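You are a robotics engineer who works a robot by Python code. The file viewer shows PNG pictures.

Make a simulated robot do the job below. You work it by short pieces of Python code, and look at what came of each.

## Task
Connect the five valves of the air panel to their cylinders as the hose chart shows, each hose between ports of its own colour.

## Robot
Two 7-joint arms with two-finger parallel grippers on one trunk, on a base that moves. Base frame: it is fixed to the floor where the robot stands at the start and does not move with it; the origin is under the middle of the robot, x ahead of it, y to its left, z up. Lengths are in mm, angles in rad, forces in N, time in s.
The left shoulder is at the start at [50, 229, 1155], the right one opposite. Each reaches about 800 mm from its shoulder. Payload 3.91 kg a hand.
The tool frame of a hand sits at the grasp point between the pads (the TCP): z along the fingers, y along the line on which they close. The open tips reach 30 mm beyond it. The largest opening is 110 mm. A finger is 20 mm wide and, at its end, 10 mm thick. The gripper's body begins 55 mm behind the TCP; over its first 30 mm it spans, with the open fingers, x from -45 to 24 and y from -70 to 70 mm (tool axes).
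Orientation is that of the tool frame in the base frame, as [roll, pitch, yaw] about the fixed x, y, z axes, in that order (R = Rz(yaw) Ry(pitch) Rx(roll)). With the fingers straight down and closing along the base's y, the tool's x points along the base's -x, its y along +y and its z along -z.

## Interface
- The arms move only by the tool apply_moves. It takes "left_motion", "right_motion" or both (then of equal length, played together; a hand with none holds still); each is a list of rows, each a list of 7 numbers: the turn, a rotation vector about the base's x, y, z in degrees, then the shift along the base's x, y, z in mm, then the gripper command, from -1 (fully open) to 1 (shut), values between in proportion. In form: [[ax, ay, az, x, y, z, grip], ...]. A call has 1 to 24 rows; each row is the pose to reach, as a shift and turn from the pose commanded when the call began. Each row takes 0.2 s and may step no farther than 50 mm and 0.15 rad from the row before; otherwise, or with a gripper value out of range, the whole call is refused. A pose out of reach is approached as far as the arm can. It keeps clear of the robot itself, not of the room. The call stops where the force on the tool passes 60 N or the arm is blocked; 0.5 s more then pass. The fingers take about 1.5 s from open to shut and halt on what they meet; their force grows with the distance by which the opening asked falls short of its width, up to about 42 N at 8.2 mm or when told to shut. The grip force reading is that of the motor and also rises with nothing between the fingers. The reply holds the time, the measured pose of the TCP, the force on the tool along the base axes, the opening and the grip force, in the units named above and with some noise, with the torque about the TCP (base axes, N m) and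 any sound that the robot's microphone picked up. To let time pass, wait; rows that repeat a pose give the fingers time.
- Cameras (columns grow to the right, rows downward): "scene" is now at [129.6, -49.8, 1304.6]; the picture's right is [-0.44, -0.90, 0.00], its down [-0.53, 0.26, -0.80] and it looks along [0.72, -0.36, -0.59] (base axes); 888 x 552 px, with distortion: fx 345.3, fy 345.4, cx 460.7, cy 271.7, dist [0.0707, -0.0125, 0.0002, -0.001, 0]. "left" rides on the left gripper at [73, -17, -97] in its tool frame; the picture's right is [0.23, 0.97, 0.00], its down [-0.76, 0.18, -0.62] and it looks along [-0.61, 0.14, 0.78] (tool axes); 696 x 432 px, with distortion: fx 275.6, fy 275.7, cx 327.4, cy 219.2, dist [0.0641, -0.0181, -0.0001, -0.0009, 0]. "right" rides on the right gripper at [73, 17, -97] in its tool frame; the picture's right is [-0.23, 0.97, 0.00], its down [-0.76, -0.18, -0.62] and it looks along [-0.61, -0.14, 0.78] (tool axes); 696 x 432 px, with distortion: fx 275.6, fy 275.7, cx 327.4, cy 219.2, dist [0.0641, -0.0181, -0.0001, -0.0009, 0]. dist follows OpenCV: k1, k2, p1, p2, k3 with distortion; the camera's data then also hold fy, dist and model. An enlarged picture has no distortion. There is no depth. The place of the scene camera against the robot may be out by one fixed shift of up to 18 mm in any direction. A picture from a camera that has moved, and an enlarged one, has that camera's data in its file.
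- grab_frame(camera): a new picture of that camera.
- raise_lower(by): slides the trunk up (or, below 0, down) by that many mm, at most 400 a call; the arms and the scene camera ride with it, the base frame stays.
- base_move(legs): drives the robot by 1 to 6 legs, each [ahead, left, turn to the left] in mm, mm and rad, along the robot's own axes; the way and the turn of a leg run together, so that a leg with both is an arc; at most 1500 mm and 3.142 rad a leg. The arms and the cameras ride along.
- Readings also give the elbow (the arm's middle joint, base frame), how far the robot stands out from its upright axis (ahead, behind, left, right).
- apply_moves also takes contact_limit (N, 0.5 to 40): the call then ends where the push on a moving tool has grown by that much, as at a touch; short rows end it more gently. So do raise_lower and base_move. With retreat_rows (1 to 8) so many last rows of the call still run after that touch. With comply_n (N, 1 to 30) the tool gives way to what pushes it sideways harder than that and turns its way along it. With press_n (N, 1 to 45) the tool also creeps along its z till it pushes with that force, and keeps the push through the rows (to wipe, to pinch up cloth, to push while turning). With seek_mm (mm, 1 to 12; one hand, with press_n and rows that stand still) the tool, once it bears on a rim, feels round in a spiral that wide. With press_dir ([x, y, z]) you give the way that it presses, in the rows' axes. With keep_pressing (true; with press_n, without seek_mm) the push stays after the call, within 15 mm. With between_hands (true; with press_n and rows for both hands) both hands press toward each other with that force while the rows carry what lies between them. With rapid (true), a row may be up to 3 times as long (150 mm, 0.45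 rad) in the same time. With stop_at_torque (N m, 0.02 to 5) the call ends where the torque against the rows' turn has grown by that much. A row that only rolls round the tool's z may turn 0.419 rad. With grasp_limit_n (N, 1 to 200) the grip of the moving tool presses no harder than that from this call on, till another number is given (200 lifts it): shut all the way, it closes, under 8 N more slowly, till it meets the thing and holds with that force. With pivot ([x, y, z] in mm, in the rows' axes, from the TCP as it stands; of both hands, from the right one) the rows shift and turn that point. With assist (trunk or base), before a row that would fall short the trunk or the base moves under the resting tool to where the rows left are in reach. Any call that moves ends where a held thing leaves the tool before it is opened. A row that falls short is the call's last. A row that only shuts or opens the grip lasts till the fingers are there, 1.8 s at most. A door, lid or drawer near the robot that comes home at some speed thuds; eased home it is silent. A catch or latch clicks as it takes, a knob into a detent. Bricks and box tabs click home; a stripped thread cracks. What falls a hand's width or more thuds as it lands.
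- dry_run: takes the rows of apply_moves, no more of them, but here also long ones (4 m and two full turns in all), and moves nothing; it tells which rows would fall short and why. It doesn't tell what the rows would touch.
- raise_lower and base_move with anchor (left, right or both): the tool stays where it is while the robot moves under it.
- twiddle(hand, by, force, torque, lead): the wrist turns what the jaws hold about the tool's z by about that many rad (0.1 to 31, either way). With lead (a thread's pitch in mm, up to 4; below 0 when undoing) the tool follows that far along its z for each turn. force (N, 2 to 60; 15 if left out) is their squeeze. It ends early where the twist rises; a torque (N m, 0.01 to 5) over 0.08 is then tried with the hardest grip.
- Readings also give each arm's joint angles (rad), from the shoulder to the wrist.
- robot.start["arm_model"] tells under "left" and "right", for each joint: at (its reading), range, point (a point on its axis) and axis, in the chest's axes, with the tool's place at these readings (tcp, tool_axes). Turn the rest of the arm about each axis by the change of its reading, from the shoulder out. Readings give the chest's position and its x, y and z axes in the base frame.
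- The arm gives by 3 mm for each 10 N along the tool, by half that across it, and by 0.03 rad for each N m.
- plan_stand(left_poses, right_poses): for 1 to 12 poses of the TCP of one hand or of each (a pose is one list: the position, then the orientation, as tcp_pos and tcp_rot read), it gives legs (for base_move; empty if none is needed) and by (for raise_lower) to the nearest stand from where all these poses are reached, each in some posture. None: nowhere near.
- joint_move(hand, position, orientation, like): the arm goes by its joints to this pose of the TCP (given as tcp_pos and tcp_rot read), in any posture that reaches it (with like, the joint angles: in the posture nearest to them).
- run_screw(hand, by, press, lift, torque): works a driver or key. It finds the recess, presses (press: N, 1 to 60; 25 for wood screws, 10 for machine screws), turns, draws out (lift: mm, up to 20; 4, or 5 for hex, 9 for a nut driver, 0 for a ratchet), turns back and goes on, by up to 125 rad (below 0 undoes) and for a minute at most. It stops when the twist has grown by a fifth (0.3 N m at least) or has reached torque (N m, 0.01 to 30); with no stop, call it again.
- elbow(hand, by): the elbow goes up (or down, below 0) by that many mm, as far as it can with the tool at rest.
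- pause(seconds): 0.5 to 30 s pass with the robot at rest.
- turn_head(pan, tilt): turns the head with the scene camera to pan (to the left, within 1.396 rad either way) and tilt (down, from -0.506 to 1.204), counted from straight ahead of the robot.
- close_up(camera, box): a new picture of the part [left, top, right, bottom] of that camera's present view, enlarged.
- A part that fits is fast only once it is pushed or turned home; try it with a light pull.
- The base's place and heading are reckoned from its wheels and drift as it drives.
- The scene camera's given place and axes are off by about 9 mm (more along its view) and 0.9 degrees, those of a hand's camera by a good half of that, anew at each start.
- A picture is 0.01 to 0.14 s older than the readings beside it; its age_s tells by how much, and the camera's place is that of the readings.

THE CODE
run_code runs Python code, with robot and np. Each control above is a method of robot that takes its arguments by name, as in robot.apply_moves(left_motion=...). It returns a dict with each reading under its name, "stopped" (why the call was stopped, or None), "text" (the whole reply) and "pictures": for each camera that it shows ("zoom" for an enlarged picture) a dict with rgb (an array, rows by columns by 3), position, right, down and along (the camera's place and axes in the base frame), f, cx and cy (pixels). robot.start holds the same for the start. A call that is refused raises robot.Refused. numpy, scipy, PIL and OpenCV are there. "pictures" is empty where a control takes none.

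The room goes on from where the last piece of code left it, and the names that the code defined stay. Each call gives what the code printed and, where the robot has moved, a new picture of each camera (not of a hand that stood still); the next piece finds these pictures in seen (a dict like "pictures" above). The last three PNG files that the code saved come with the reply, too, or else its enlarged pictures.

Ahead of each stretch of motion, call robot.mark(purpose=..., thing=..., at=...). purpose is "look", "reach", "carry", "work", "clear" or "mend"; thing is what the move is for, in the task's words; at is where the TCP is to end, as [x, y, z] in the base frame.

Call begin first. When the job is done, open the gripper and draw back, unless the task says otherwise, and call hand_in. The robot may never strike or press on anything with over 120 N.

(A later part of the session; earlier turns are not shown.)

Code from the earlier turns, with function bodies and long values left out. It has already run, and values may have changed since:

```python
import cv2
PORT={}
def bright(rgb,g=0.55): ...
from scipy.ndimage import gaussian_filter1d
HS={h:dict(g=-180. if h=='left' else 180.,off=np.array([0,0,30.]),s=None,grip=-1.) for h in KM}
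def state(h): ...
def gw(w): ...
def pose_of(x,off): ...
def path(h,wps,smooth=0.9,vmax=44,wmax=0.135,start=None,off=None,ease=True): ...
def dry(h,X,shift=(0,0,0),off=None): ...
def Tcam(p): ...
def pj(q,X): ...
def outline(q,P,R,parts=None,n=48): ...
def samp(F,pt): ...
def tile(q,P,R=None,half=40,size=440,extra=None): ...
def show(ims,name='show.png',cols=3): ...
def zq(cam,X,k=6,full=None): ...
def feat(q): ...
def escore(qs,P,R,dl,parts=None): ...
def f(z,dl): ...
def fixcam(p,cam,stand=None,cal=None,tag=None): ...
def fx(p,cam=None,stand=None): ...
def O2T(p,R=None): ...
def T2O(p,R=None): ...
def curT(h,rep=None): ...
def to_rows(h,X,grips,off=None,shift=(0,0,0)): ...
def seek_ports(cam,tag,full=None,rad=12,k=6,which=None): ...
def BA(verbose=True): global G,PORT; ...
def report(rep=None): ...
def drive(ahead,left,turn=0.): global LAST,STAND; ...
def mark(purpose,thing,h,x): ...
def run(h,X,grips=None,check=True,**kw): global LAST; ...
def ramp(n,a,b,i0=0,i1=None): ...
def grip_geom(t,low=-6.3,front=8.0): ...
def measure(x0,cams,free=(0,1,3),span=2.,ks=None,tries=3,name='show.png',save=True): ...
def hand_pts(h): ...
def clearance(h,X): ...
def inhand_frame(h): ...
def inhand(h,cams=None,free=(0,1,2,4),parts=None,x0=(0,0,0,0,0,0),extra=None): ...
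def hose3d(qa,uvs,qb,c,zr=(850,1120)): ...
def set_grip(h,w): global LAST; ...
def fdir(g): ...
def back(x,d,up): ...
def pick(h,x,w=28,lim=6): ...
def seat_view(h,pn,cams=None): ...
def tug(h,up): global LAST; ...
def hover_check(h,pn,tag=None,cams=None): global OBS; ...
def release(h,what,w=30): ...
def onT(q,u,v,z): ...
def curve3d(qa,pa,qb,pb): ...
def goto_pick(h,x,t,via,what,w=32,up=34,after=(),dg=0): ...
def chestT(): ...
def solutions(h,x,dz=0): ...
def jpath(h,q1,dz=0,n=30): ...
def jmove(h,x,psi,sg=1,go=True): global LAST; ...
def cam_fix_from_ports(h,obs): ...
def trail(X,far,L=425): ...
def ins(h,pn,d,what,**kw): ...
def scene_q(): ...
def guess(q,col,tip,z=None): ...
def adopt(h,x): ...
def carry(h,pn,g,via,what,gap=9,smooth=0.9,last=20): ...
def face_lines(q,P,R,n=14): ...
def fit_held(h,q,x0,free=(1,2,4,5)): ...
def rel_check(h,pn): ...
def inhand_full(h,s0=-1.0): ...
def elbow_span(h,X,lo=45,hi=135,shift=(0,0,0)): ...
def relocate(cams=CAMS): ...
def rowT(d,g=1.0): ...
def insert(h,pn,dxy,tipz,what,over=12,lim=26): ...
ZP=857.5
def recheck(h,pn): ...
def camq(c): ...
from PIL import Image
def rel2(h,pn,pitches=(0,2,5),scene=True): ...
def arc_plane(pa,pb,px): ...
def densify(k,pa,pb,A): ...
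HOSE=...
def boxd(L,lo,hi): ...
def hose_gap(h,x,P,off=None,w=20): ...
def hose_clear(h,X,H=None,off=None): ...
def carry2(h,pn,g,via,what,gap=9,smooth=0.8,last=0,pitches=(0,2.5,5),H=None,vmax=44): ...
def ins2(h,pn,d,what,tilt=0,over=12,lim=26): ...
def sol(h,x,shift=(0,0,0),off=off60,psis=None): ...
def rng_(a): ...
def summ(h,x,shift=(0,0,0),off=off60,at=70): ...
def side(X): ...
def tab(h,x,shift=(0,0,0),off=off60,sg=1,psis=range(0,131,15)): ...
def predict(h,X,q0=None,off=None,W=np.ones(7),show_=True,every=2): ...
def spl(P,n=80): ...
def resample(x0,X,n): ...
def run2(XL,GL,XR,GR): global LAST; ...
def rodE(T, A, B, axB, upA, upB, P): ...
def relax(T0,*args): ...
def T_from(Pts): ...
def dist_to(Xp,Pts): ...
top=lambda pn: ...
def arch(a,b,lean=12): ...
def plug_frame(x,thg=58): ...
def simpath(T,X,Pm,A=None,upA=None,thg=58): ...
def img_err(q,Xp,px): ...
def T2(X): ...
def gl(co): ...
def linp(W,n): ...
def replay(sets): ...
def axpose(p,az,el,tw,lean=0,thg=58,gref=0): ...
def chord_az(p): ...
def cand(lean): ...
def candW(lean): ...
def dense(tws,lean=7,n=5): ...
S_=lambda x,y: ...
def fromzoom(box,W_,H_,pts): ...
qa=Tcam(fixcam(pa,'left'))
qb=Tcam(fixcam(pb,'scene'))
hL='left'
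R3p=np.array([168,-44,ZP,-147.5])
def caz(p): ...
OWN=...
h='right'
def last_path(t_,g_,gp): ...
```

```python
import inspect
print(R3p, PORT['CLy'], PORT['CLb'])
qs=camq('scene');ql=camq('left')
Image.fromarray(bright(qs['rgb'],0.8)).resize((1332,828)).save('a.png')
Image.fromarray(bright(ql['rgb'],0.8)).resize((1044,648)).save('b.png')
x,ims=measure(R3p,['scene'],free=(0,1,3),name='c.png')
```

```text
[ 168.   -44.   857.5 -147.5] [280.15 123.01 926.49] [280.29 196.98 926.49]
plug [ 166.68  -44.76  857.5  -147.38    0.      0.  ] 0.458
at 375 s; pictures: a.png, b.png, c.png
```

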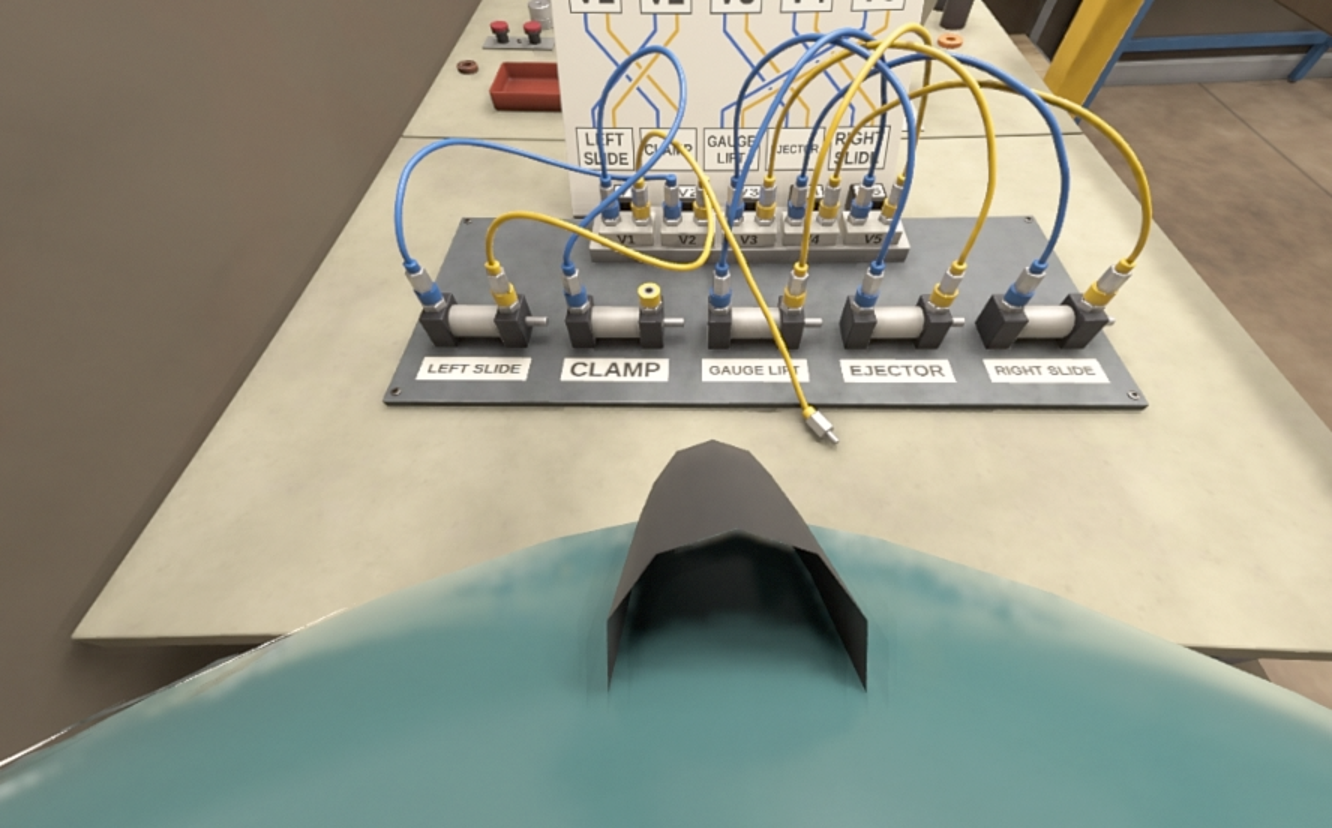

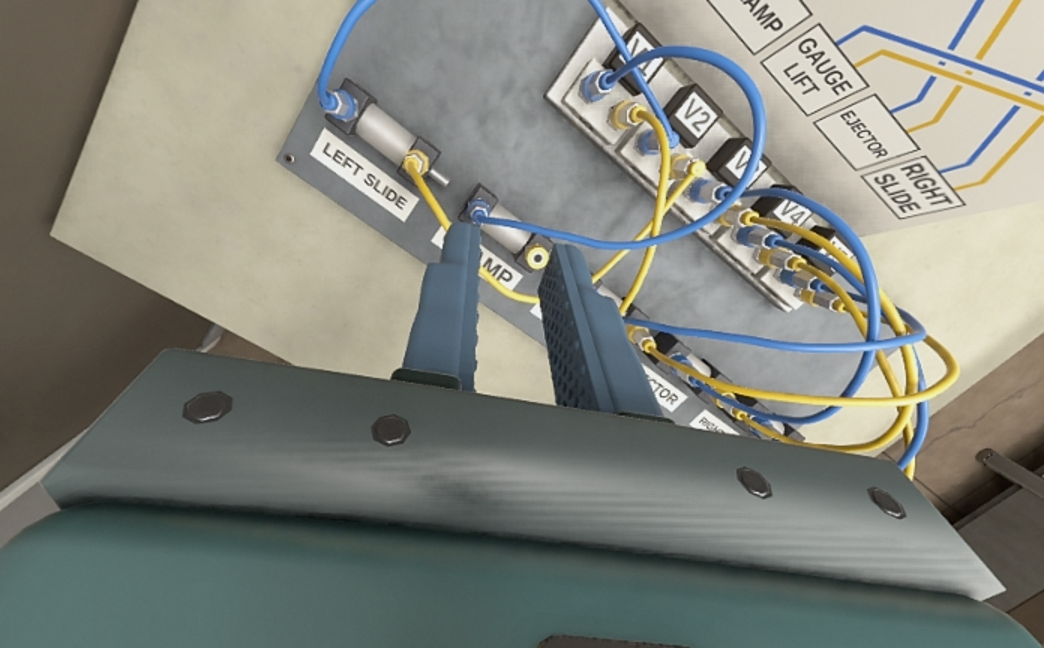

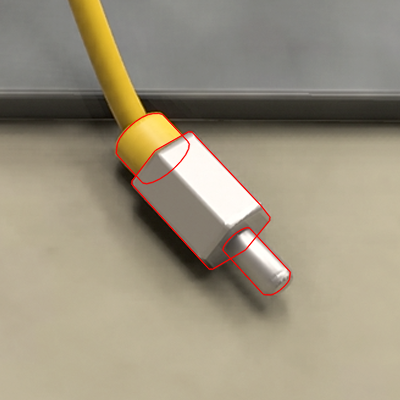

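```python
h='left'
HS[h]['off'],HS[h]['s']=grip_geom(68);HS[h]['th']=68
gp=np.array([167.3,-44.5,ZP,47,-22,0.])
X=path(h,[[205,70,1130,40,0],[160,-35,1000,46,-20],back(gp,-3,36)])
print(len(X),clearance(h,X));print({k:(round(v[0],1),v[1:]) for k,v in hose_clear(h,X).items()})
o=predict(h,list(X)+[gp])
print(dry(h,list(X[1::2])+[gp]))
print('own',min((hose_gap(h,x,OWN,None)+(i,) for i,x in enumerate(list(X)+[gp]))))
```

```text
12 {'wall': 291.0, 'rail': 449.0, 'table': 111.0, 'chart': 158.0, 'ports': 36.0}
{'3b': (42, ('body', 11)), '3y': (93, ('body', 11)), '4b': (134, ('body', 8)), '4y': (155, ('body', 9)), '5b': (11, ('cam', 11)), '1b': (74, ('cam', 9)), '2y': (17, ('cam', 11)), '5y': (16, ('body2', 11))}
[ 286  190 1187   26   13] [ 2.26  0.35 -1.88  1.34 -1.17  1.64  1.35] [  49.  392. 1353.] 115.49999999999999 0.37
[ 242  125 1155   34    6] [ 2.23  0.26 -1.86  1.4  -1.03  1.61  1.63] [  60.  363. 1351.] 118.50000000000001 0.4
[ 202   60 1113   40   -2] [ 2.16  0.17 -1.83  1.44 -0.94  1.51  1.86] [  77.  336. 1335.] 118.50000000000001 0.5
[ 178    6 1050   44  -12] [ 2.01  0.1  -1.83  1.45 -0.91  1.34  1.97] [ 100.  316. 1296.] 115.49999999999999 0.5
[165 -32 977  46 -20] [ 1.84  0.04 -1.87  1.43 -0.93  1.18  1.99] [ 118.  298. 1246.] 112.5 0.45
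[168 -41 906  47 -22] [ 1.71  0.   -1.95  1.37 -0.97  1.06  1.95] [ 126.  286. 1203.] 112.0 0.41
[167 -44 858  47 -22] [ 1.62 -0.03 -2.01  1.31 -1.01  1.    1.92] [ 127.  277. 1175.] 112.0 0.37
every row is in reach
own (2, 'cam', 11)
at 375 s; pictures: scene
```

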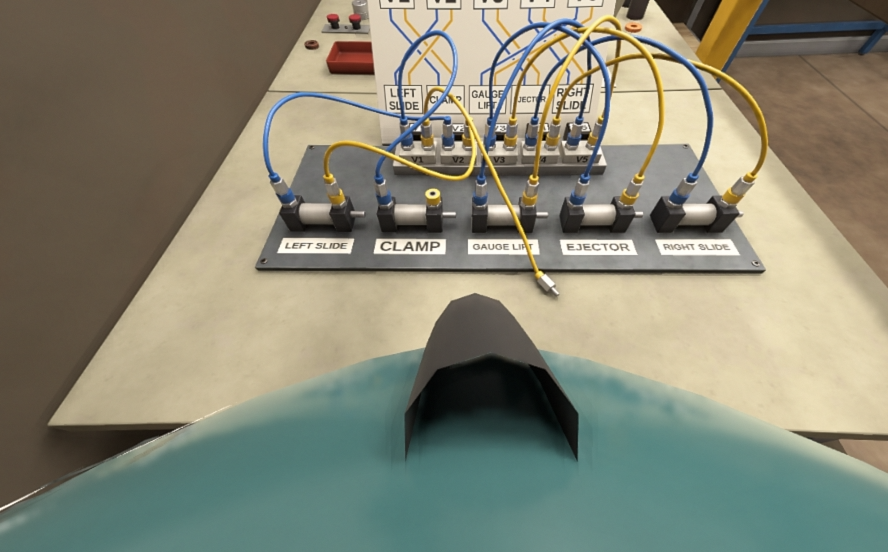

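```python
mark('reach','last yellow hose plug',h,gp)
ok=run(h,X,ramp(len(X),HS[h]['grip'],gw(28),3,8));report()
x,ims=measure([167.3,-44.5,ZP,-147.5],['left'],free=(0,1,3),name='c.png')
```

```text
t 378.2 stopped: None
EXTRA {"left joints allow a turn about the tool's z of": [5.061, -1.571]}
left x [170.  -42.3 892.7  46.9 -21.8   0.1] w 27.8 gf 0.0 F [ 0.7 -0.1 -0.1] q [ 1.66 -0.   -1.95  1.34 -1.01  1.06  1.94] E [ 125.  283. 1188.]
right x [ 165.1 -301.3 1134.5    7.9    7.9   -0.5] w 24.0 gf 0.1 F [ 0.3 -0.4  0.1] q [ 2.27  1.31 -1.76  1.89 -1.32  1.85  0.47] E [ -96. -453. 1230.]
chest [-230.3   69.9 1171.3]
plug [ 164.3   -43.81  857.5  -146.6     0.      0.  ] 0.47
at 378 s; pictures: scene, left, c.png
```

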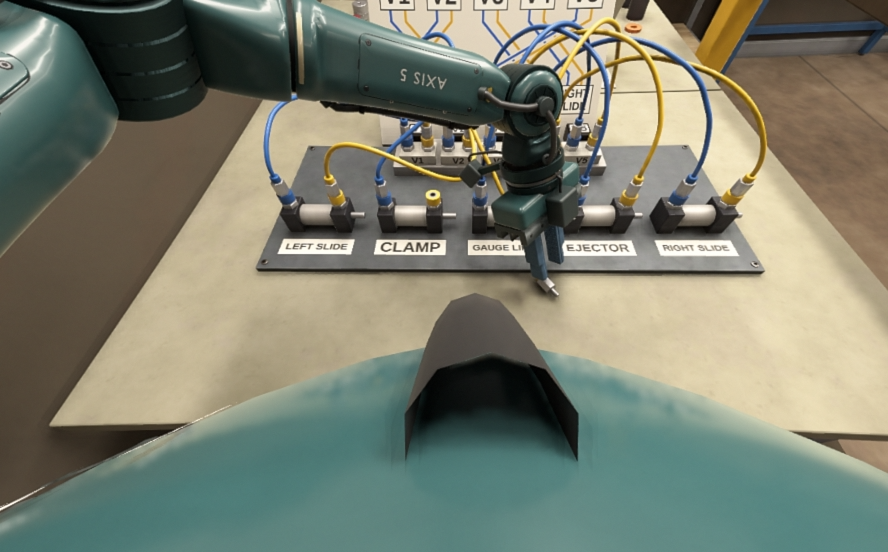

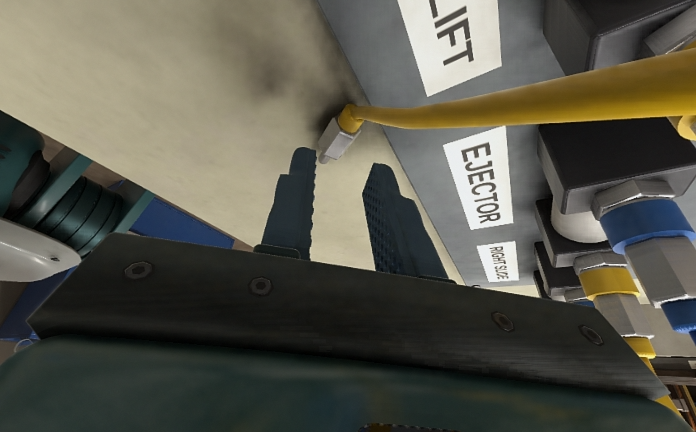

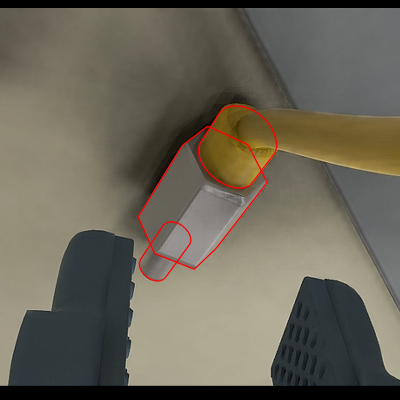

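```python
ql=camq('left')
# panel edge pixels in the left picture
z=zq('left',np.array([192,-60,852.]),2.5)
Image.fromarray(bright(z['rgb'],0.7)).save('a.png');print(z['rgb'].shape)
im=np.ascontiguousarray(bright(z['rgb'],0.7))
def fing_pts(h,xp,w):
    p,R=pose_of(np.array(xp,float),HS[h]['off'])
    P=np.array([[a,s*(w/2+t_),30] for s in (-1,1) for a in (-10,10) for t_ in (0,10)],float)
    return P@R.T+p
for g_ in (40,44,47):
    F=fing_pts(h,[164.3,-43.8,ZP,g_,-22,0],28);print(g_,F.round(1))
for uu in (188,190,192,194):
    L=np.array([[uu,v_,849.5] for v_ in np.linspace(-110,-20,20)])
    cv2.polylines(im,[(pj(z,L)*16).astype(np.int32)],False,(255,0,0) if uu==192 else (0,255,0),1,cv2.LINE_AA,4)
Image.fromarray(im).save('b.png')
s=zq('scene',np.array([235,40,960.]),4);Image.fromarray(bright(s['rgb'],0.8)).save('c.png')
```

```text
(434, 696, 3)
40 [[149.2 -38.2 858.7]
 [142.7 -30.6 858.7]
 [163.4 -26.3 851.2]
 [157.  -18.6 851.2]
 [167.2 -59.7 858.7]
 [173.6 -67.3 858.7]
 [181.4 -47.7 851.2]
 [187.8 -55.4 851.2]]
44 [[148.8 -39.3 858.7]
 [141.9 -32.1 858.7]
 [162.2 -26.4 851.2]
 [155.2 -19.2 851.2]
 [168.3 -59.4 858.7]
 [175.2 -66.6 858.7]
 [181.6 -46.5 851.2]
 [188.6 -53.7 851.2]]
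47 [[148.6 -40.1 858.7]
 [141.3 -33.3 858.7]
 [161.3 -26.5 851.2]
 [153.9 -19.7 851.2]
 [169.1 -59.2 858.7]
 [176.4 -66.  858.7]
 [181.7 -45.6 851.2]
 [189.  -52.5 851.2]]
at 378 s; pictures: a.png, b.png, c.png
```

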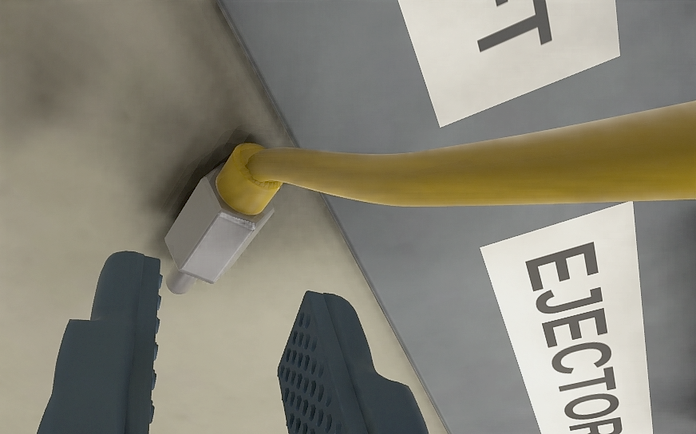

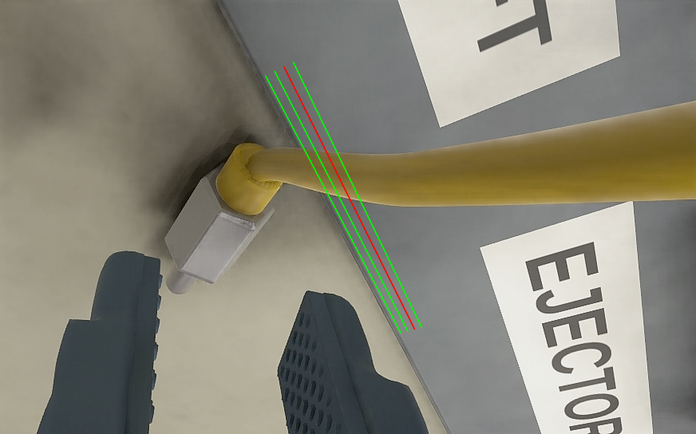

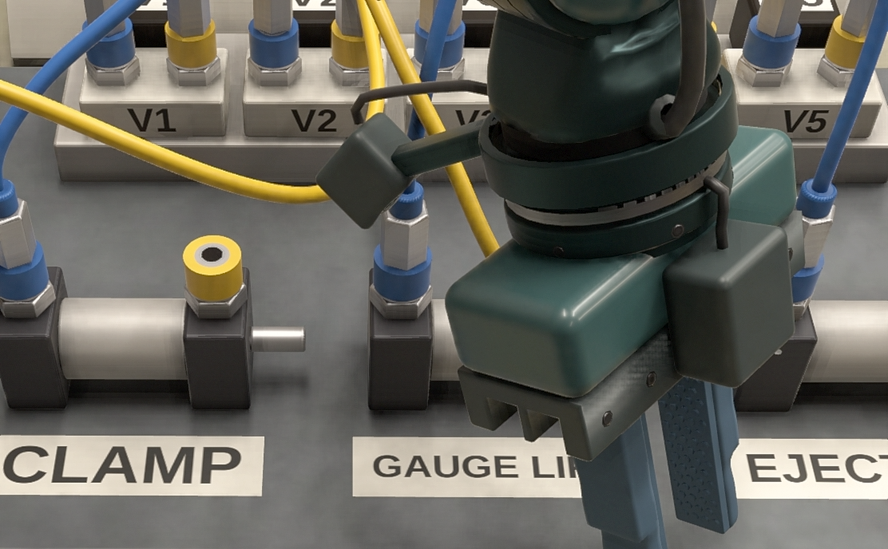

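```python
g_=46.
c=np.array([164.3,-43.8,ZP])-1.0*fdir(g_)+0.6*fdir(g_+90)
ok=pick(h,[c[0],c[1],ZP,g_-180],27);print(ok);report()
if ok:
    xi,a=inhand_full(h);print(xi.round(2));show([a],'c.png')
```

```text
at pick [-1.1  1.3 -0.   0.3  0.2 -0. ] None
width 16.5
True
t 380.7 stopped: None
EXTRA {'left_mean force': [-0.06, -0.17, 0.28], 'right_mean force': [-0.42, -0.14, -0.09], "left joints allow a turn about the tool's z of": [4.887, -1.571]}
left x [162.  -42.7 857.4  45.9 -21.8   0. ] w 16.5 gf 41.9 F [0.1 0.7 0.4] q [ 1.6  -0.02 -1.98  1.32 -1.04  1.01  1.92] E [ 125.  278. 1169.]
right x [ 165.1 -301.3 1134.5    7.9    7.9   -0.5] w 24.0 gf 0.0 F [-0.2  0.   0. ] q [ 2.26  1.31 -1.76  1.89 -1.32  1.85  0.47] E [ -96. -453. 1230.]
chest [-230.3   69.9 1171.3]
in hand [-1.   1.1  2.6  0.   0.7 -2.9] 0.623
[-1.    1.12  2.57  0.    0.66 -2.87]
at 381 s; pictures: scene, left, c.png
```

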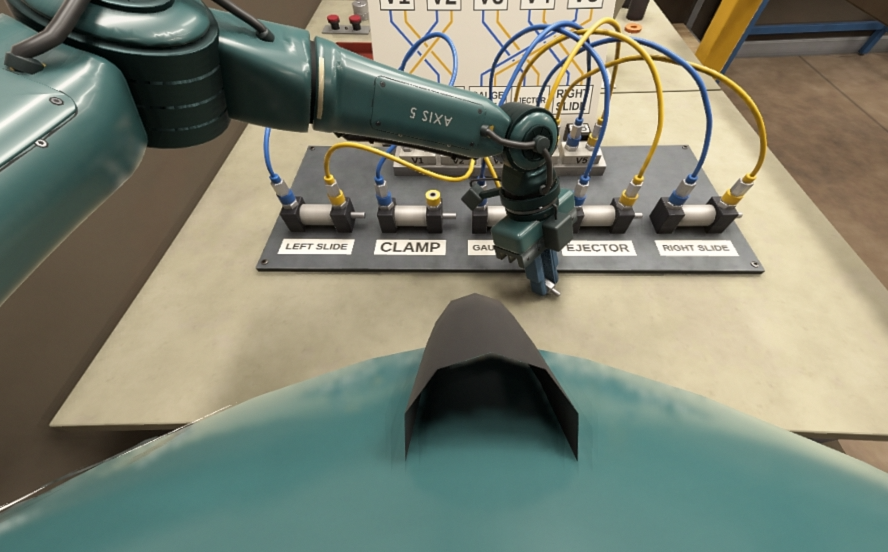

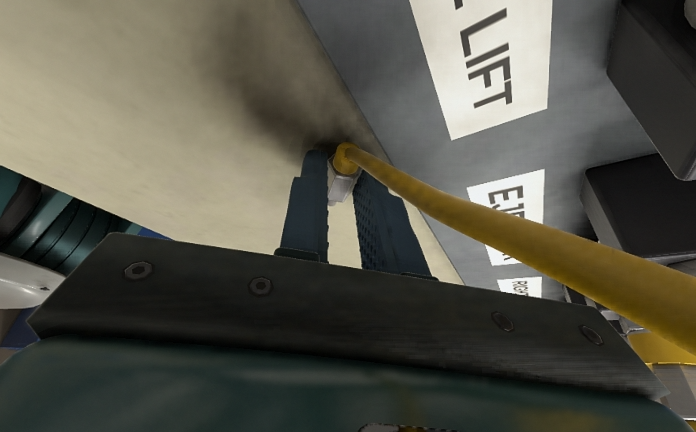

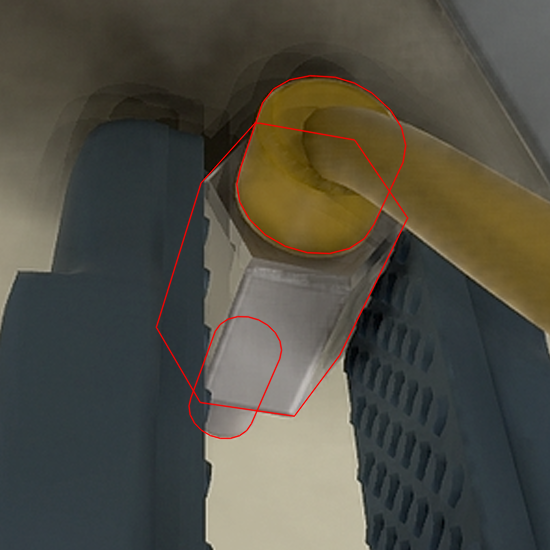

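```python
adopt(h,xi*np.array([1,0.5,0.5,0,0,1]))
fr=inhand_frame(h)
qs=zq('scene',fr[0],6)
a=tile(qs,fr[0],fr[1],size=500,half=36) if np.shape(fr[1])==(3,3) else tile(qs,fr[0],None,size=500,half=36)
show([a],'c.png')
x0=state(h);print(x0.round(1))
for g in (4,8,12):
    W=last_path(68,g,x0)
    X=path(h,W,smooth=0.4)
    print(g,len(X),clearance(h,X),hose_clear(h,X))
    o=predict(h,list(X)+[np.array([280,123,938,g,68,0.])],show_=(g==8),every=2)
    print('min margin',min(a[4] for a in o),'maxEv',max(a[2][1] for a in o))
print(np.array(last_path(68,8,x0)).round(0))
```

```text
[163.1 -42.4 858.7  45.9 -21.8   0. ]
4 17 {'wall': 357.0, 'rail': 412.0, 'table': 86.0, 'chart': 209.0, 'ports': 26.0} {'3b': (45, 'body', 1), '3y': (97, 'body', 3), '4b': (145, 'body', 4), '4y': (169, 'body', 0), '5b': (16, 'cam', 0), '1b': (16, 'fing', 14), '2y': (-3, 'fing', 15), '5y': (24, 'body2', 0)}
min margin 0.020562919017980796 maxEv 271.97489170426695
8 16 {'wall': 362.0, 'rail': 414.0, 'table': 87.0, 'chart': 207.0, 'ports': 26.0} {'3b': (45, 'body', 1), '3y': (97, 'body', 3), '4b': (145, 'body', 3), '4y': (169, 'body', 0), '5b': (16, 'cam', 0), '1b': (18, 'fing', 13), '2y': (-3, 'fing', 14), '5y': (24, 'body2', 0)}
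[163 -43 866  45 -18] [ 1.64 -0.05 -2.    1.35 -1.07  1.02  1.97] [ 125.  272. 1186.] 112.5 0.36
[161 -44 899  42  -4] [ 1.82 -0.16 -2.04  1.41 -1.15  1.09  2.13] [ 113.  235. 1237.] 121.5 0.24
[163 -37 933  38  11] [ 1.99 -0.26 -2.06  1.49 -1.23  1.16  2.23] [  91.  207. 1283.] 130.5 0.14
[176  -5 970  29  23] [ 2.16 -0.21 -2.08  1.69 -1.38  1.14  2.27] [  71.  220. 1330.] 138.0 0.19
[ 190   28 1007   19   35] [ 2.31 -0.15 -2.1   1.9  -1.58  1.11  2.32] [  49.  239. 1368.] 144.0 0.25
[ 220   71 1034   12   49] [ 2.4  -0.11 -2.2   2.05 -1.83  1.13  2.37] [  32.  254. 1390.] 150.0 0.3
[ 265  113 1037    8   64] [ 2.39 -0.12 -2.39  2.11 -2.19  1.19  2.55] [  38.  251. 1384.] 156.0 0.18
[281 123 972   8  68] [ 2.17 -0.23 -2.54  2.03 -2.38  1.3   2.73] [  74.  222. 1327.] 157.5 0.03
[280 123 938   8  68] [ 2.02 -0.2  -2.54  1.99 -2.46  1.39  2.71] [  96.  232. 1288.] 151.5 0.02
min margin 0.02151421666975306 maxEv 271.7257141106702
12 16 {'wall': 368.0, 'rail': 413.0, 'table': 86.0, 'chart': 205.0, 'ports': 26.0} {'3b': (45, 'body', 1), '3y': (97, 'body', 3), '4b': (145, 'body', 3), '4y': (169, 'body', 0), '5b': (16, 'cam', 0), '1b': (19, 'fing', 13), '2y': (-3, 'fing', 14), '5y': (24, 'body2', 0)}
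min margin 0.020708999910168835 maxEv 271.7966416048097
[[ 162.  -43.  875.   44.  -15.   -0.]
 [ 162.  -44.  892.   43.   -7.   -0.]
 [ 161.  -44.  908.   41.    0.    0.]
 [ 160.  -45.  925.   40.    8.   -0.]
 [ 168.  -26.  946.   35.   15.   -2.]
 [ 175.   -8.  968.   30.   22.   -4.]
 [ 182.   11.  989.   24.   29.   -5.]
 [ 190.   30. 1010.   18.   36.   -6.]
 [ 202.   48. 1020.   15.   42.   -4.]
 [ 215.   65. 1030.   13.   47.   -3.]
 [ 228.   82. 1040.   10.   53.   -2.]
 [ 240.  100. 1050.    8.   58.   -1.]
 [ 251.  106. 1045.    8.   61.   -0.]
 [ 262.  111. 1040.    8.   63.   -0.]
 [ 272.  116. 1035.    8.   66.   -0.]
 [ 283.  122. 1030.    8.   68.    0.]
 [ 280.  123.  959.    8.   68.    0.]]
at 381 s; pictures: c.png
```

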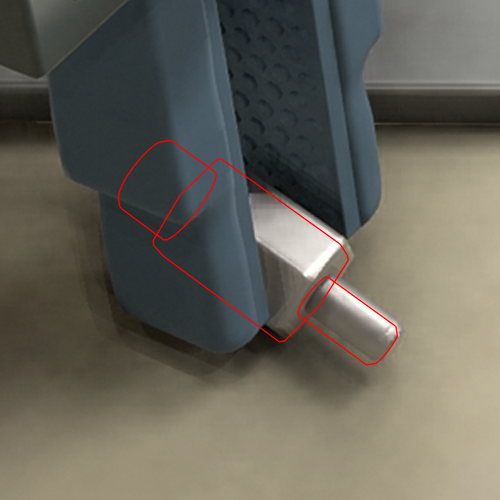

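```python
print([np.round(j['range'],2).tolist() for j in robot.start['arm_model']['left']['joints']] if isinstance(robot.start['arm_model']['left'],dict) and 'joints' in robot.start['arm_model']['left'] else robot.start['arm_model']['left'])
for g in (0,4,8,12,16):
    for zz in (959,938,926):
        Q,E,ps,m=sol(h,np.array([280,123,zz,g,68,0.]),off=HS[h]['off'],psis=np.arange(-60,175,1.))
        ok_=m>0.02
        k=np.argmax(np.where(ps>90,m,-9))
        print(g,zz,'psi ok',ps[ok_].min() if ok_.any() else None,ps[ok_].max() if ok_.any() else None,'best',ps[k],m[k].round(2),Q[k].round(2),E[k].round())
    X=path(h,last_path(68,g,x0),smooth=0.4)
    print(dry(h,list(X)+[[280,123,945,g,68,0],[280,123,935,g,68,0],[280,123,926,g,68,0]]))
```

```text
{'at': [2.02877, 0.17122, -1.30638, 1.5708, -1.09485, 1.88234, -1.60413], 'range': [[-1.15192, 2.96706], [-0.40143, 2.56563], [-2.56563, 2.56563], [0.03491, 2.51327], [-2.86234, 2.86234], [-2.00713, 2.00713], [-3.00197, 3.00197]], 'point': [[50.0, 164.6, 0.0], [50.0, 229.0, 0.0], [132.2, 244.8, 40.5], [324.6, 262.8, 141.2], [345.4, 174.9, 179.4], [351.9, -19.1, 242.0], [351.9, -19.2, 187.0]], 'axis': [[0.0, -1.0, 0.0], [-0.4421, 0.0, 0.897], [-0.8839, -0.1704, -0.4356], [0.4667, -0.2575, -0.8461], [-0.032, 0.9511, -0.3071], [0.9994, 0.0334, -0.0005], [0.0004, 0.0007, 1.0]], 'slides': [False, False, False, False, False, False, False], 'tcp': [351.8, -19.3, 52.0], 'tool_axes': [[-1.0, -0.0001, 0.0004], [-0.0001, 1.0, -0.0007], [-0.0004, -0.0007, -1.0]]}
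0 959 psi ok -22.0 150.0 best 107.0 0.43 [ 1.6   0.35 -2.07  2.08  0.2  -1.58 -1.1 ] [ 113.  393. 1172.]
0 938 psi ok -24.000000000000004 147.0 best 109.0 0.44 [ 1.59  0.32 -2.12  2.05  0.18 -1.56 -1.04] [ 115.  384. 1166.]
0 926 psi ok -25.0 145.0 best 107.0 0.44 [ 1.54  0.32 -2.11  2.03  0.13 -1.57 -1.06] [ 114.  386. 1151.]
every row is in reach
4 959 psi ok -21.0 153.0 best 115.0 0.4 [ 1.71  0.24 -2.16  2.05  0.33 -1.61 -0.95] [ 119.  361. 1202.]
4 938 psi ok -23.0 149.0 best 113.0 0.39 [ 1.64  0.24 -2.17  2.02  0.27 -1.61 -0.95] [ 121.  361. 1180.]
4 926 psi ok -24.000000000000004 147.0 best 112.0 0.39 [ 1.6   0.24 -2.17  2.    0.24 -1.62 -0.95] [ 121.  361. 1169.]
every row is in reach
8 959 psi ok -20.0 155.0 best 119.0 0.37 [ 1.75  0.16 -2.19  2.02  0.44 -1.64 -0.87] [ 122.  338. 1215.]
8 938 psi ok -22.0 151.0 best 117.0 0.36 [ 1.68  0.16 -2.2   1.99  0.38 -1.65 -0.87] [ 124.  338. 1194.]
8 926 psi ok -23.0 149.0 best 116.00000000000001 0.35 [ 1.64  0.16 -2.21  1.96  0.35 -1.65 -0.87] [ 125.  338. 1182.]
every row is in reach
12 959 psi ok -19.0 157.0 best 122.0 0.34 [ 1.78  0.1  -2.22  1.98  0.53 -1.67 -0.8 ] [ 122.  318. 1225.]
12 938 psi ok -21.0 153.0 best 119.99999999999999 0.33 [ 1.71  0.09 -2.23  1.95  0.48 -1.68 -0.8 ] [ 125.  317. 1203.]
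12 926 psi ok -22.0 151.0 best 119.0 0.33 [ 1.67  0.09 -2.23  1.93  0.45 -1.68 -0.8 ] [ 126.  317. 1191.]
every row is in reach
16 959 psi ok -17.0 159.0 best 125.00000000000001 0.33 [ 1.81  0.03 -2.23  1.94  0.63 -1.68 -0.74] [ 121.  298. 1233.]
16 938 psi ok -19.0 155.0 best 123.00000000000001 0.31 [ 1.74  0.03 -2.25  1.9   0.58 -1.69 -0.74] [ 124.  298. 1212.]
16 926 psi ok -20.0 152.0 best 122.0 0.31 [ 1.7   0.03 -2.25  1.88  0.55 -1.7  -0.74] [ 126.  297. 1200.]
every row is in reach
at 381 s; pictures: scene
```

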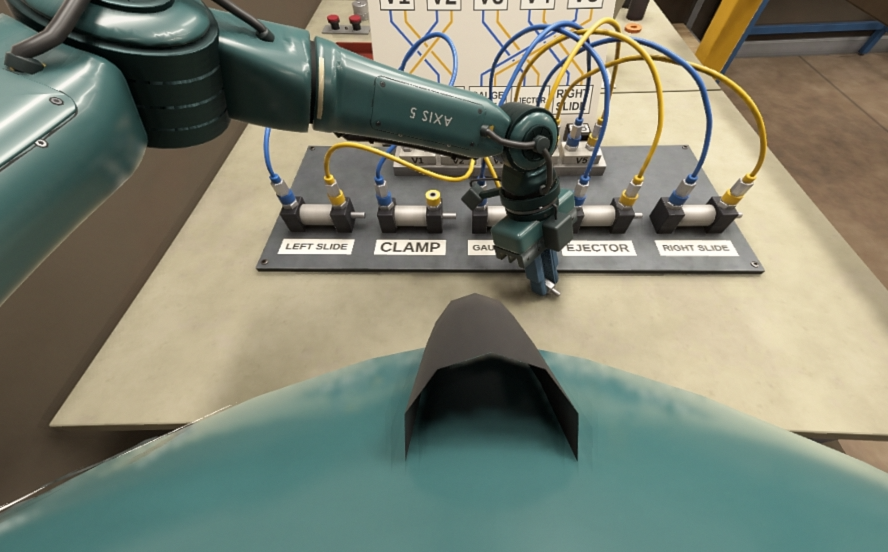

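```python
g=10
W=last_path(68,g,x0)[:-1]
W[-1][4]=HS[h]['th']
ds=carry2(h,'CLy',g,W,'last yellow hose plug to CLAMP yellow port',smooth=0.4,pitches=(0,2.5,5))
print(ds)
```

```text
16 {'wall': 365.0, 'rail': 413.0, 'table': 87.0, 'chart': 206.0, 'ports': 26.0} {'3b': (45, 'body', 1), '3y': (97, 'body', 3), '4b': (145, 'body', 3), '4y': (169, 'body', 0), '5b': (16, 'cam', 0), '1b': (19, 'fing', 13), '2y': (-3, 'fing', 14), '5y': (24, 'body2', 0)}
t 384.2 stopped: None
EXTRA {"left joints allow a turn about the tool's z of": [5.76, -0.873]}
left x [279.8 122.3 960.6  10.   67.8  -0.4] w 16.5 gf 42.1 F [ 0.5 -0.2 -0.5] q [ 1.96 -0.03 -2.38  2.   -2.5   1.51  2.52] E [ 111.  280. 1273.]
right x [ 165.1 -301.5 1134.2    7.9    7.9   -0.5] w 24.0 gf 0.0 F [-0.   0.6  0.4] q [ 2.26  1.32 -1.76  1.89 -1.32  1.85  0.47] E [ -96. -453. 1230.]
chest [-230.2   69.7 1171.4]
in hand [ 0.  -0.  -2.   0.   0.  -1.6] 0.816
0 d [ -1.51   0.52 -10.53]
in hand [ 0.   0.  -1.6  0.   2.5 -0.9] 0.786
2.5 d [ -0.13   0.79 -10.56]
in hand [ 0.  -0.  -0.8  0.   5.   0.4] 0.776
5 d [  1.7    1.07 -10.63]
[array([ -1.51,   0.52, -10.53]), array([ -0.13,   0.79, -10.56]), array([  1.7 ,   1.07, -10.63])]
at 385 s; pictures: scene, left, show.png
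```

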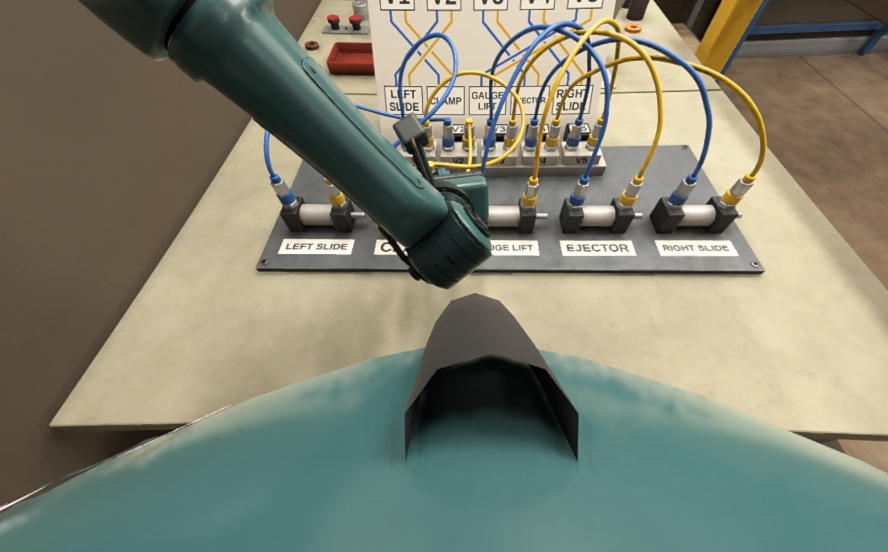

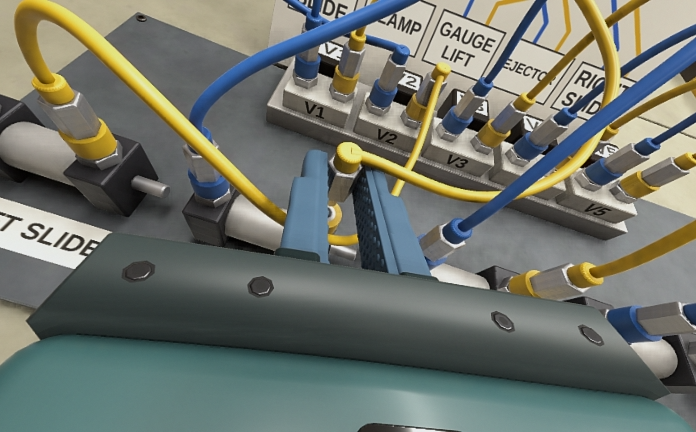

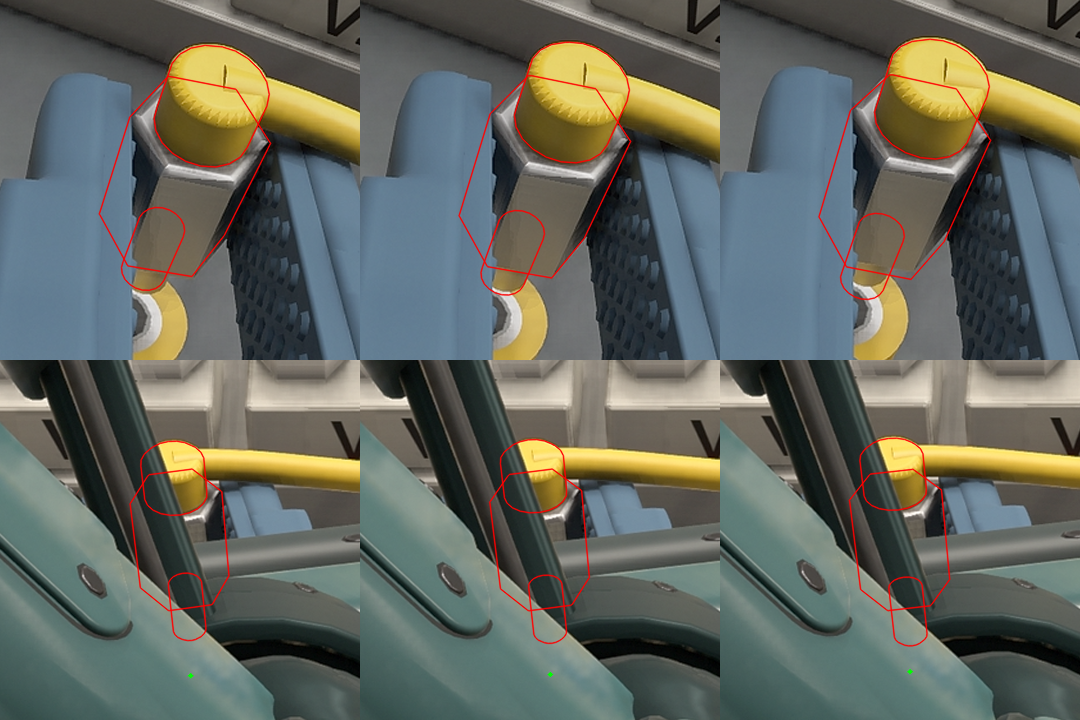

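```python
full=robot.grab_frame(camera='left')['pictures']['left']
ims=[]
for pn in ['V1b','V1y','V2b','V2y','V3b','V3y','V4b','V4y','V5b','V5y','CLb','GLb']:
    c=PORT[pn]+[0,0,35]
    try:
        q=zq('left',c,3,full);a=tile(q,c,None,size=300,half=35,extra=np.array([PORT[pn]+[0,0,30],PORT[pn]+[0,0,45],PORT[pn]+[0,0,60]]))
    except Exception as e:
        a=np.zeros((300,300,3),np.uint8)
    cv2.putText(a,pn,(5,25),0,0.8,(255,0,0),2);ims.append(a)
show(ims,'a.png',cols=4)
q=zq('left',PORT['CLy']+[0,0,5],6,full)
def ring(c,r): 
    t_=np.linspace(0,2*np.pi,40);return c+np.stack([r*np.cos(t_),r*np.sin(t_),0*t_],1)
im=np.ascontiguousarray(bright(q['rgb'],0.8));im=cv2.resize(im,None,fx=2,fy=2,interpolation=cv2.INTER_CUBIC)
Image.fromarray(im).save('b.png')
for r in (3.5,5.5,10):
    cv2.polylines(im,[((pj(q,ring(PORT['CLy'],r))*2+0.5)*16).astype(np.int32)],True,(255,0,0),1,cv2.LINE_AA,4)
Image.fromarray(im).save('c.png')
```

```text
at 385 s; pictures: a.png, b.png, c.png
```

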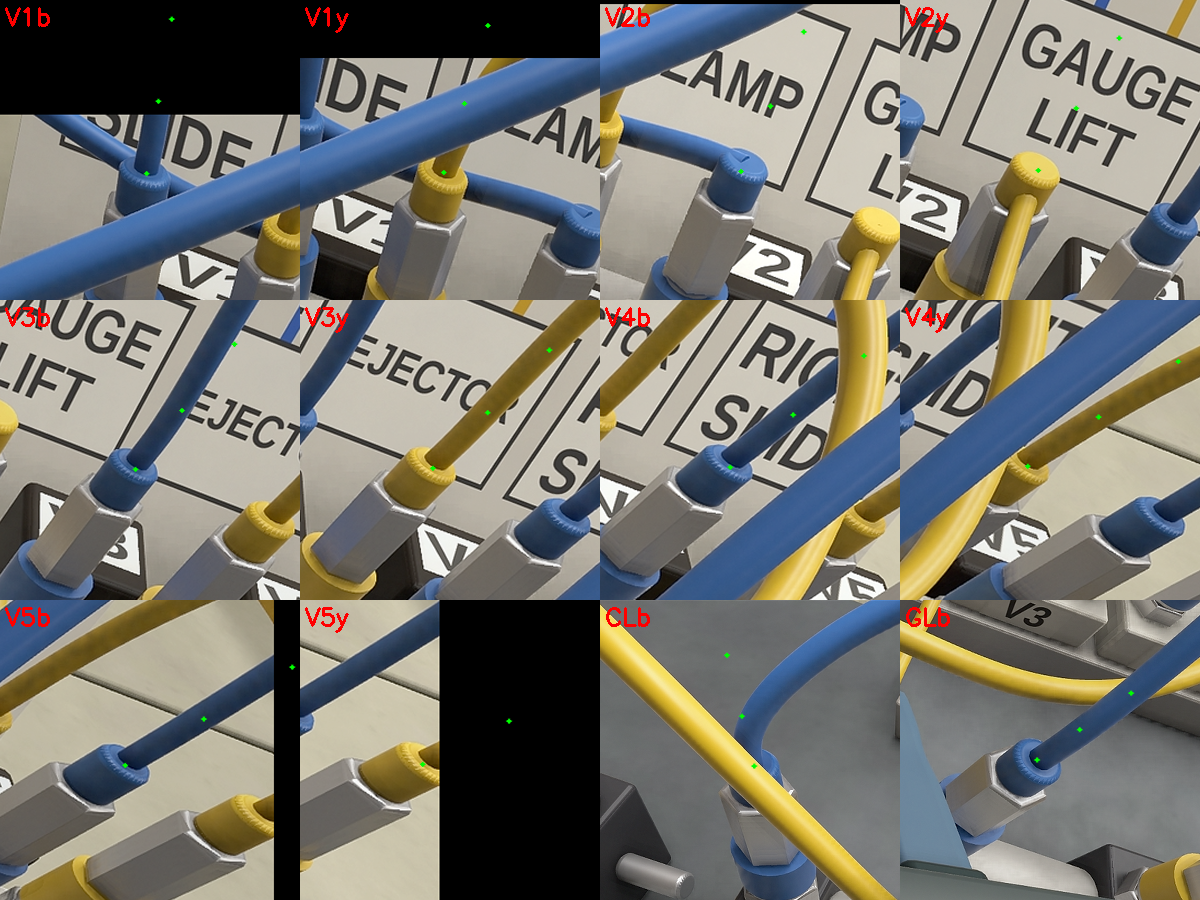

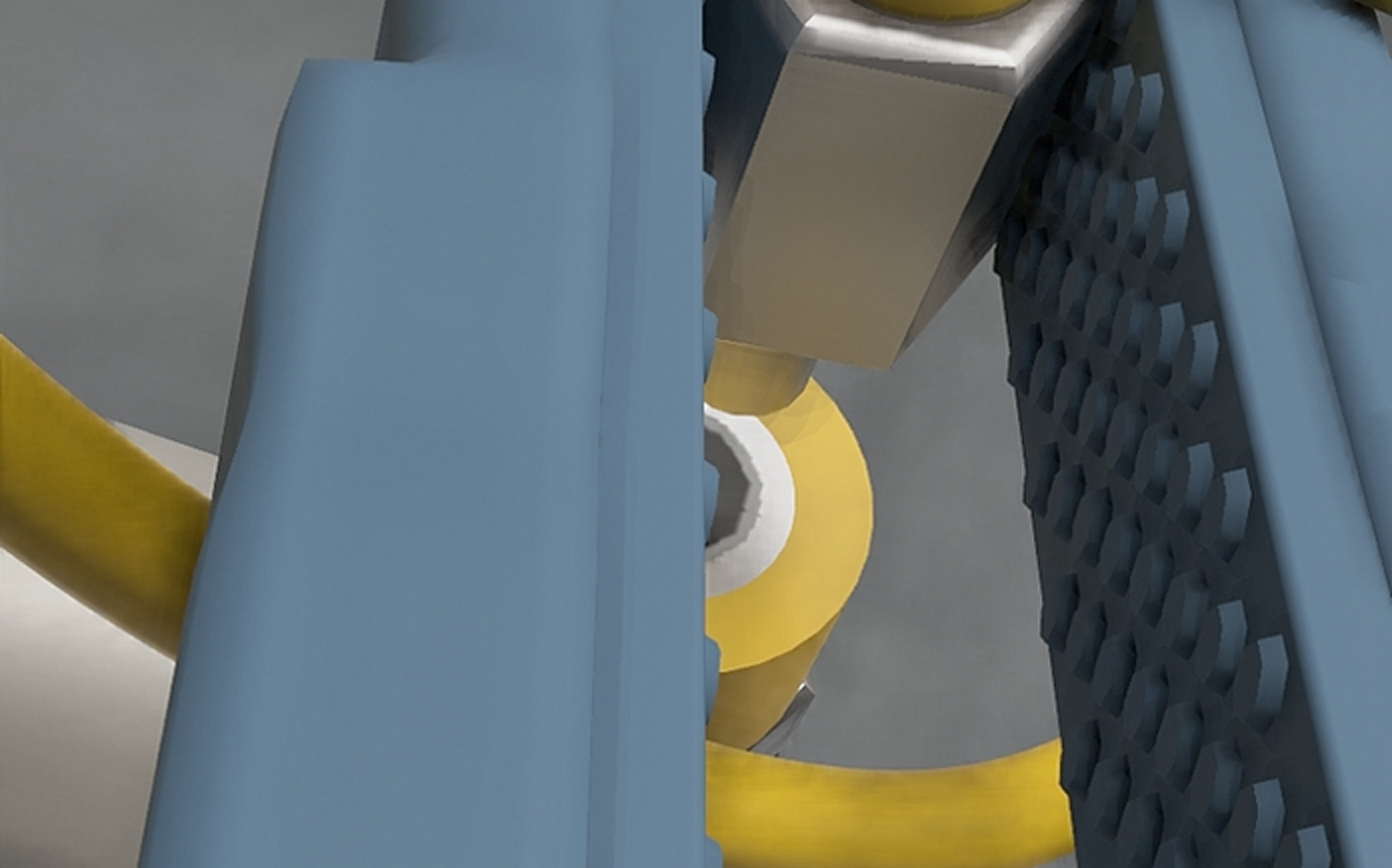

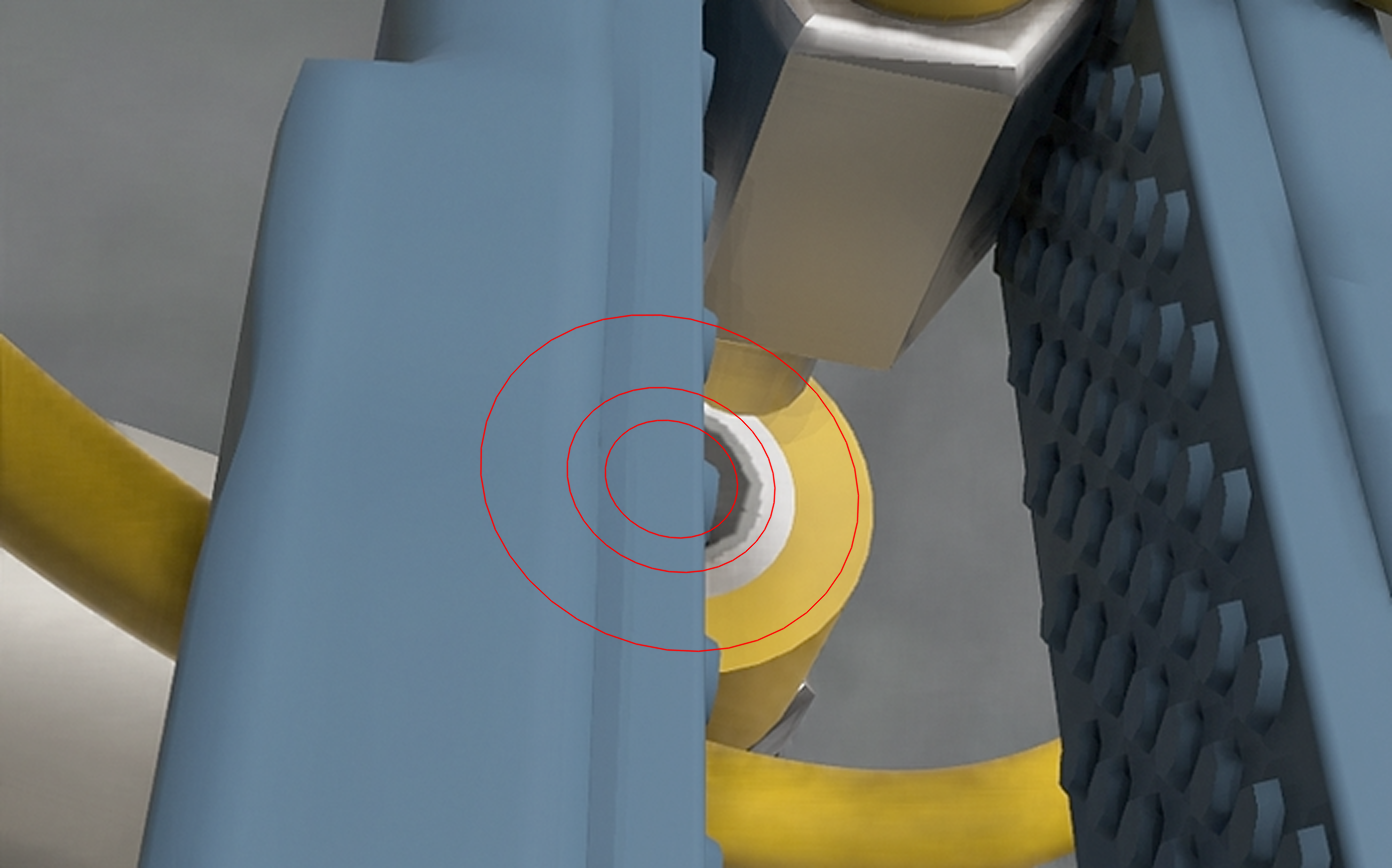

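```python
from scipy.optimize import least_squares
from scipy.ndimage import map_coordinates
q=zq('left',PORT['CLy']+[0,0,5],6)
rgb=q['rgb'].astype(float)
c0=PORT['CLy']+np.array([-0.8,-0.6,0])
# radial profiles on the visible side
pts={'out':[],'white':[],'bore':[]}
for ang in np.arange(-180,180,5.):
    d_=fdir(ang);rs=np.arange(2.5,12.5,0.05);P_=c0+np.outer(rs,d_);uv=pj(q,P_)
    if uv[:,0].min()<358: continue
    col=np.stack([map_coordinates(rgb[...,k],[uv[:,1],uv[:,0]],order=1) for k in range(3)],1)
    yel=(col[:,0]-col[:,2])/(col.sum(1)+1);lum=col.sum(1)
    gy=np.gradient(gaussian_filter1d(yel,2));gl=np.gradient(gaussian_filter1d(lum,2))
    m=(rs>4.8)&(rs<7.5);k=np.argmax(np.where(m,gy,-9));pts['white'].append(P_[k])
    m=(rs>8.5)&(rs<11.5);k=np.argmax(np.where(m,np.abs(gl),-9));pts['out'].append(P_[k])
    m=(rs>3.0)&(rs<5.2);k=np.argmax(np.where(m,gl,-9));pts['bore'].append(P_[k])
A=[np.array(pts[k]) for k in pts];print([len(a) for a in A])
f=lambda p:np.concatenate([np.hypot(a[:,0]-p[0],a[:,1]-p[1])-p[2+i] for i,a in enumerate(A)])
r=least_squares(f,[c0[0],c0[1],10,6,4],loss='cauchy',f_scale=0.1);print(r.x.round(2),(r.x[:2]-PORT['CLy'][:2]).round(2),np.median(np.abs(r.fun)))
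cb=np.array([r.x[0],r.x[1],PORT['CLy'][2]])
im=np.ascontiguousarray(bright(q['rgb'],0.8));im=cv2.resize(im,None,fx=2,fy=2,interpolation=cv2.INTER_CUBIC)
for rr in r.x[2:]:
    cv2.polylines(im,[((pj(q,ring(cb,rr))*2+0.5)*16).astype(np.int32)],True,(255,0,0),1,cv2.LINE_AA,4)
q3=zq('left',inhand_frame(h)[0],3)
for p,colr in ((0,(0,255,0)),(1.2,(0,255,255)),(2.5,(255,0,255))):
    x,P,R=fit_held(h,q3,[0,0,0,0,p,-1.5],free=(1,2,5));tip=P+R[:,0]*23.6;print(p,'tip',tip.round(2),'d',(cb-tip).round(2),'axis',R[:,0].round(3))
    for _,_,Hh in outline(q,P,R): cv2.polylines(im,[((Hh*2+0.5)*16).astype(np.int32)],True,colr,1,cv2.LINE_AA,4)
Image.fromarray(im[:760,400:1100]).resize((1050,1140)).save('c.png')
```

```text
[15, 15, 15]
[279.66 122.98  10.86   6.69   4.17] [-0.49 -0.03] 0.020572591647834315
Traceback (most recent call last):
  File "code206", line 26, in <module>
    x,P,R=fit_held(h,q3,[0,0,0,0,p,-1.5],free=(1,2,5));tip=P+R[:,0]*23.6;print(p,'tip',tip.round(2),'d',(cb-tip).round(2),'axis',R[:,0].round(3))
          ~~~~~~~~^^^^^^^^^^^^^^^^^^^^^^^^^^^^^^^^^^^^
  File "code78", line 24, in fit_held
    c=sorted(c,key=lambda z:score(z,0.9))[:5];best=[]
      ~~~~~~^^^^^^^^^^^^^^^^^^^^^^^^^^^^^
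  File "code78", line 24, in <lambda>
    c=sorted(c,key=lambda z:score(z,0.9))[:5];best=[]
                            ~~~~~^^^^^^^
  File "code78", line 17, in score
    V=[pj(q,ring(a,9.0,hexa)@R.T+P) for a in (-10.8,10.8)]
            ~~~~^^^^^^^^^^^^
TypeError: ring() takes 2 positional arguments but 3 were given
at 385 s; pictures: 1311_zoom.png, 1313_zoom.png
```

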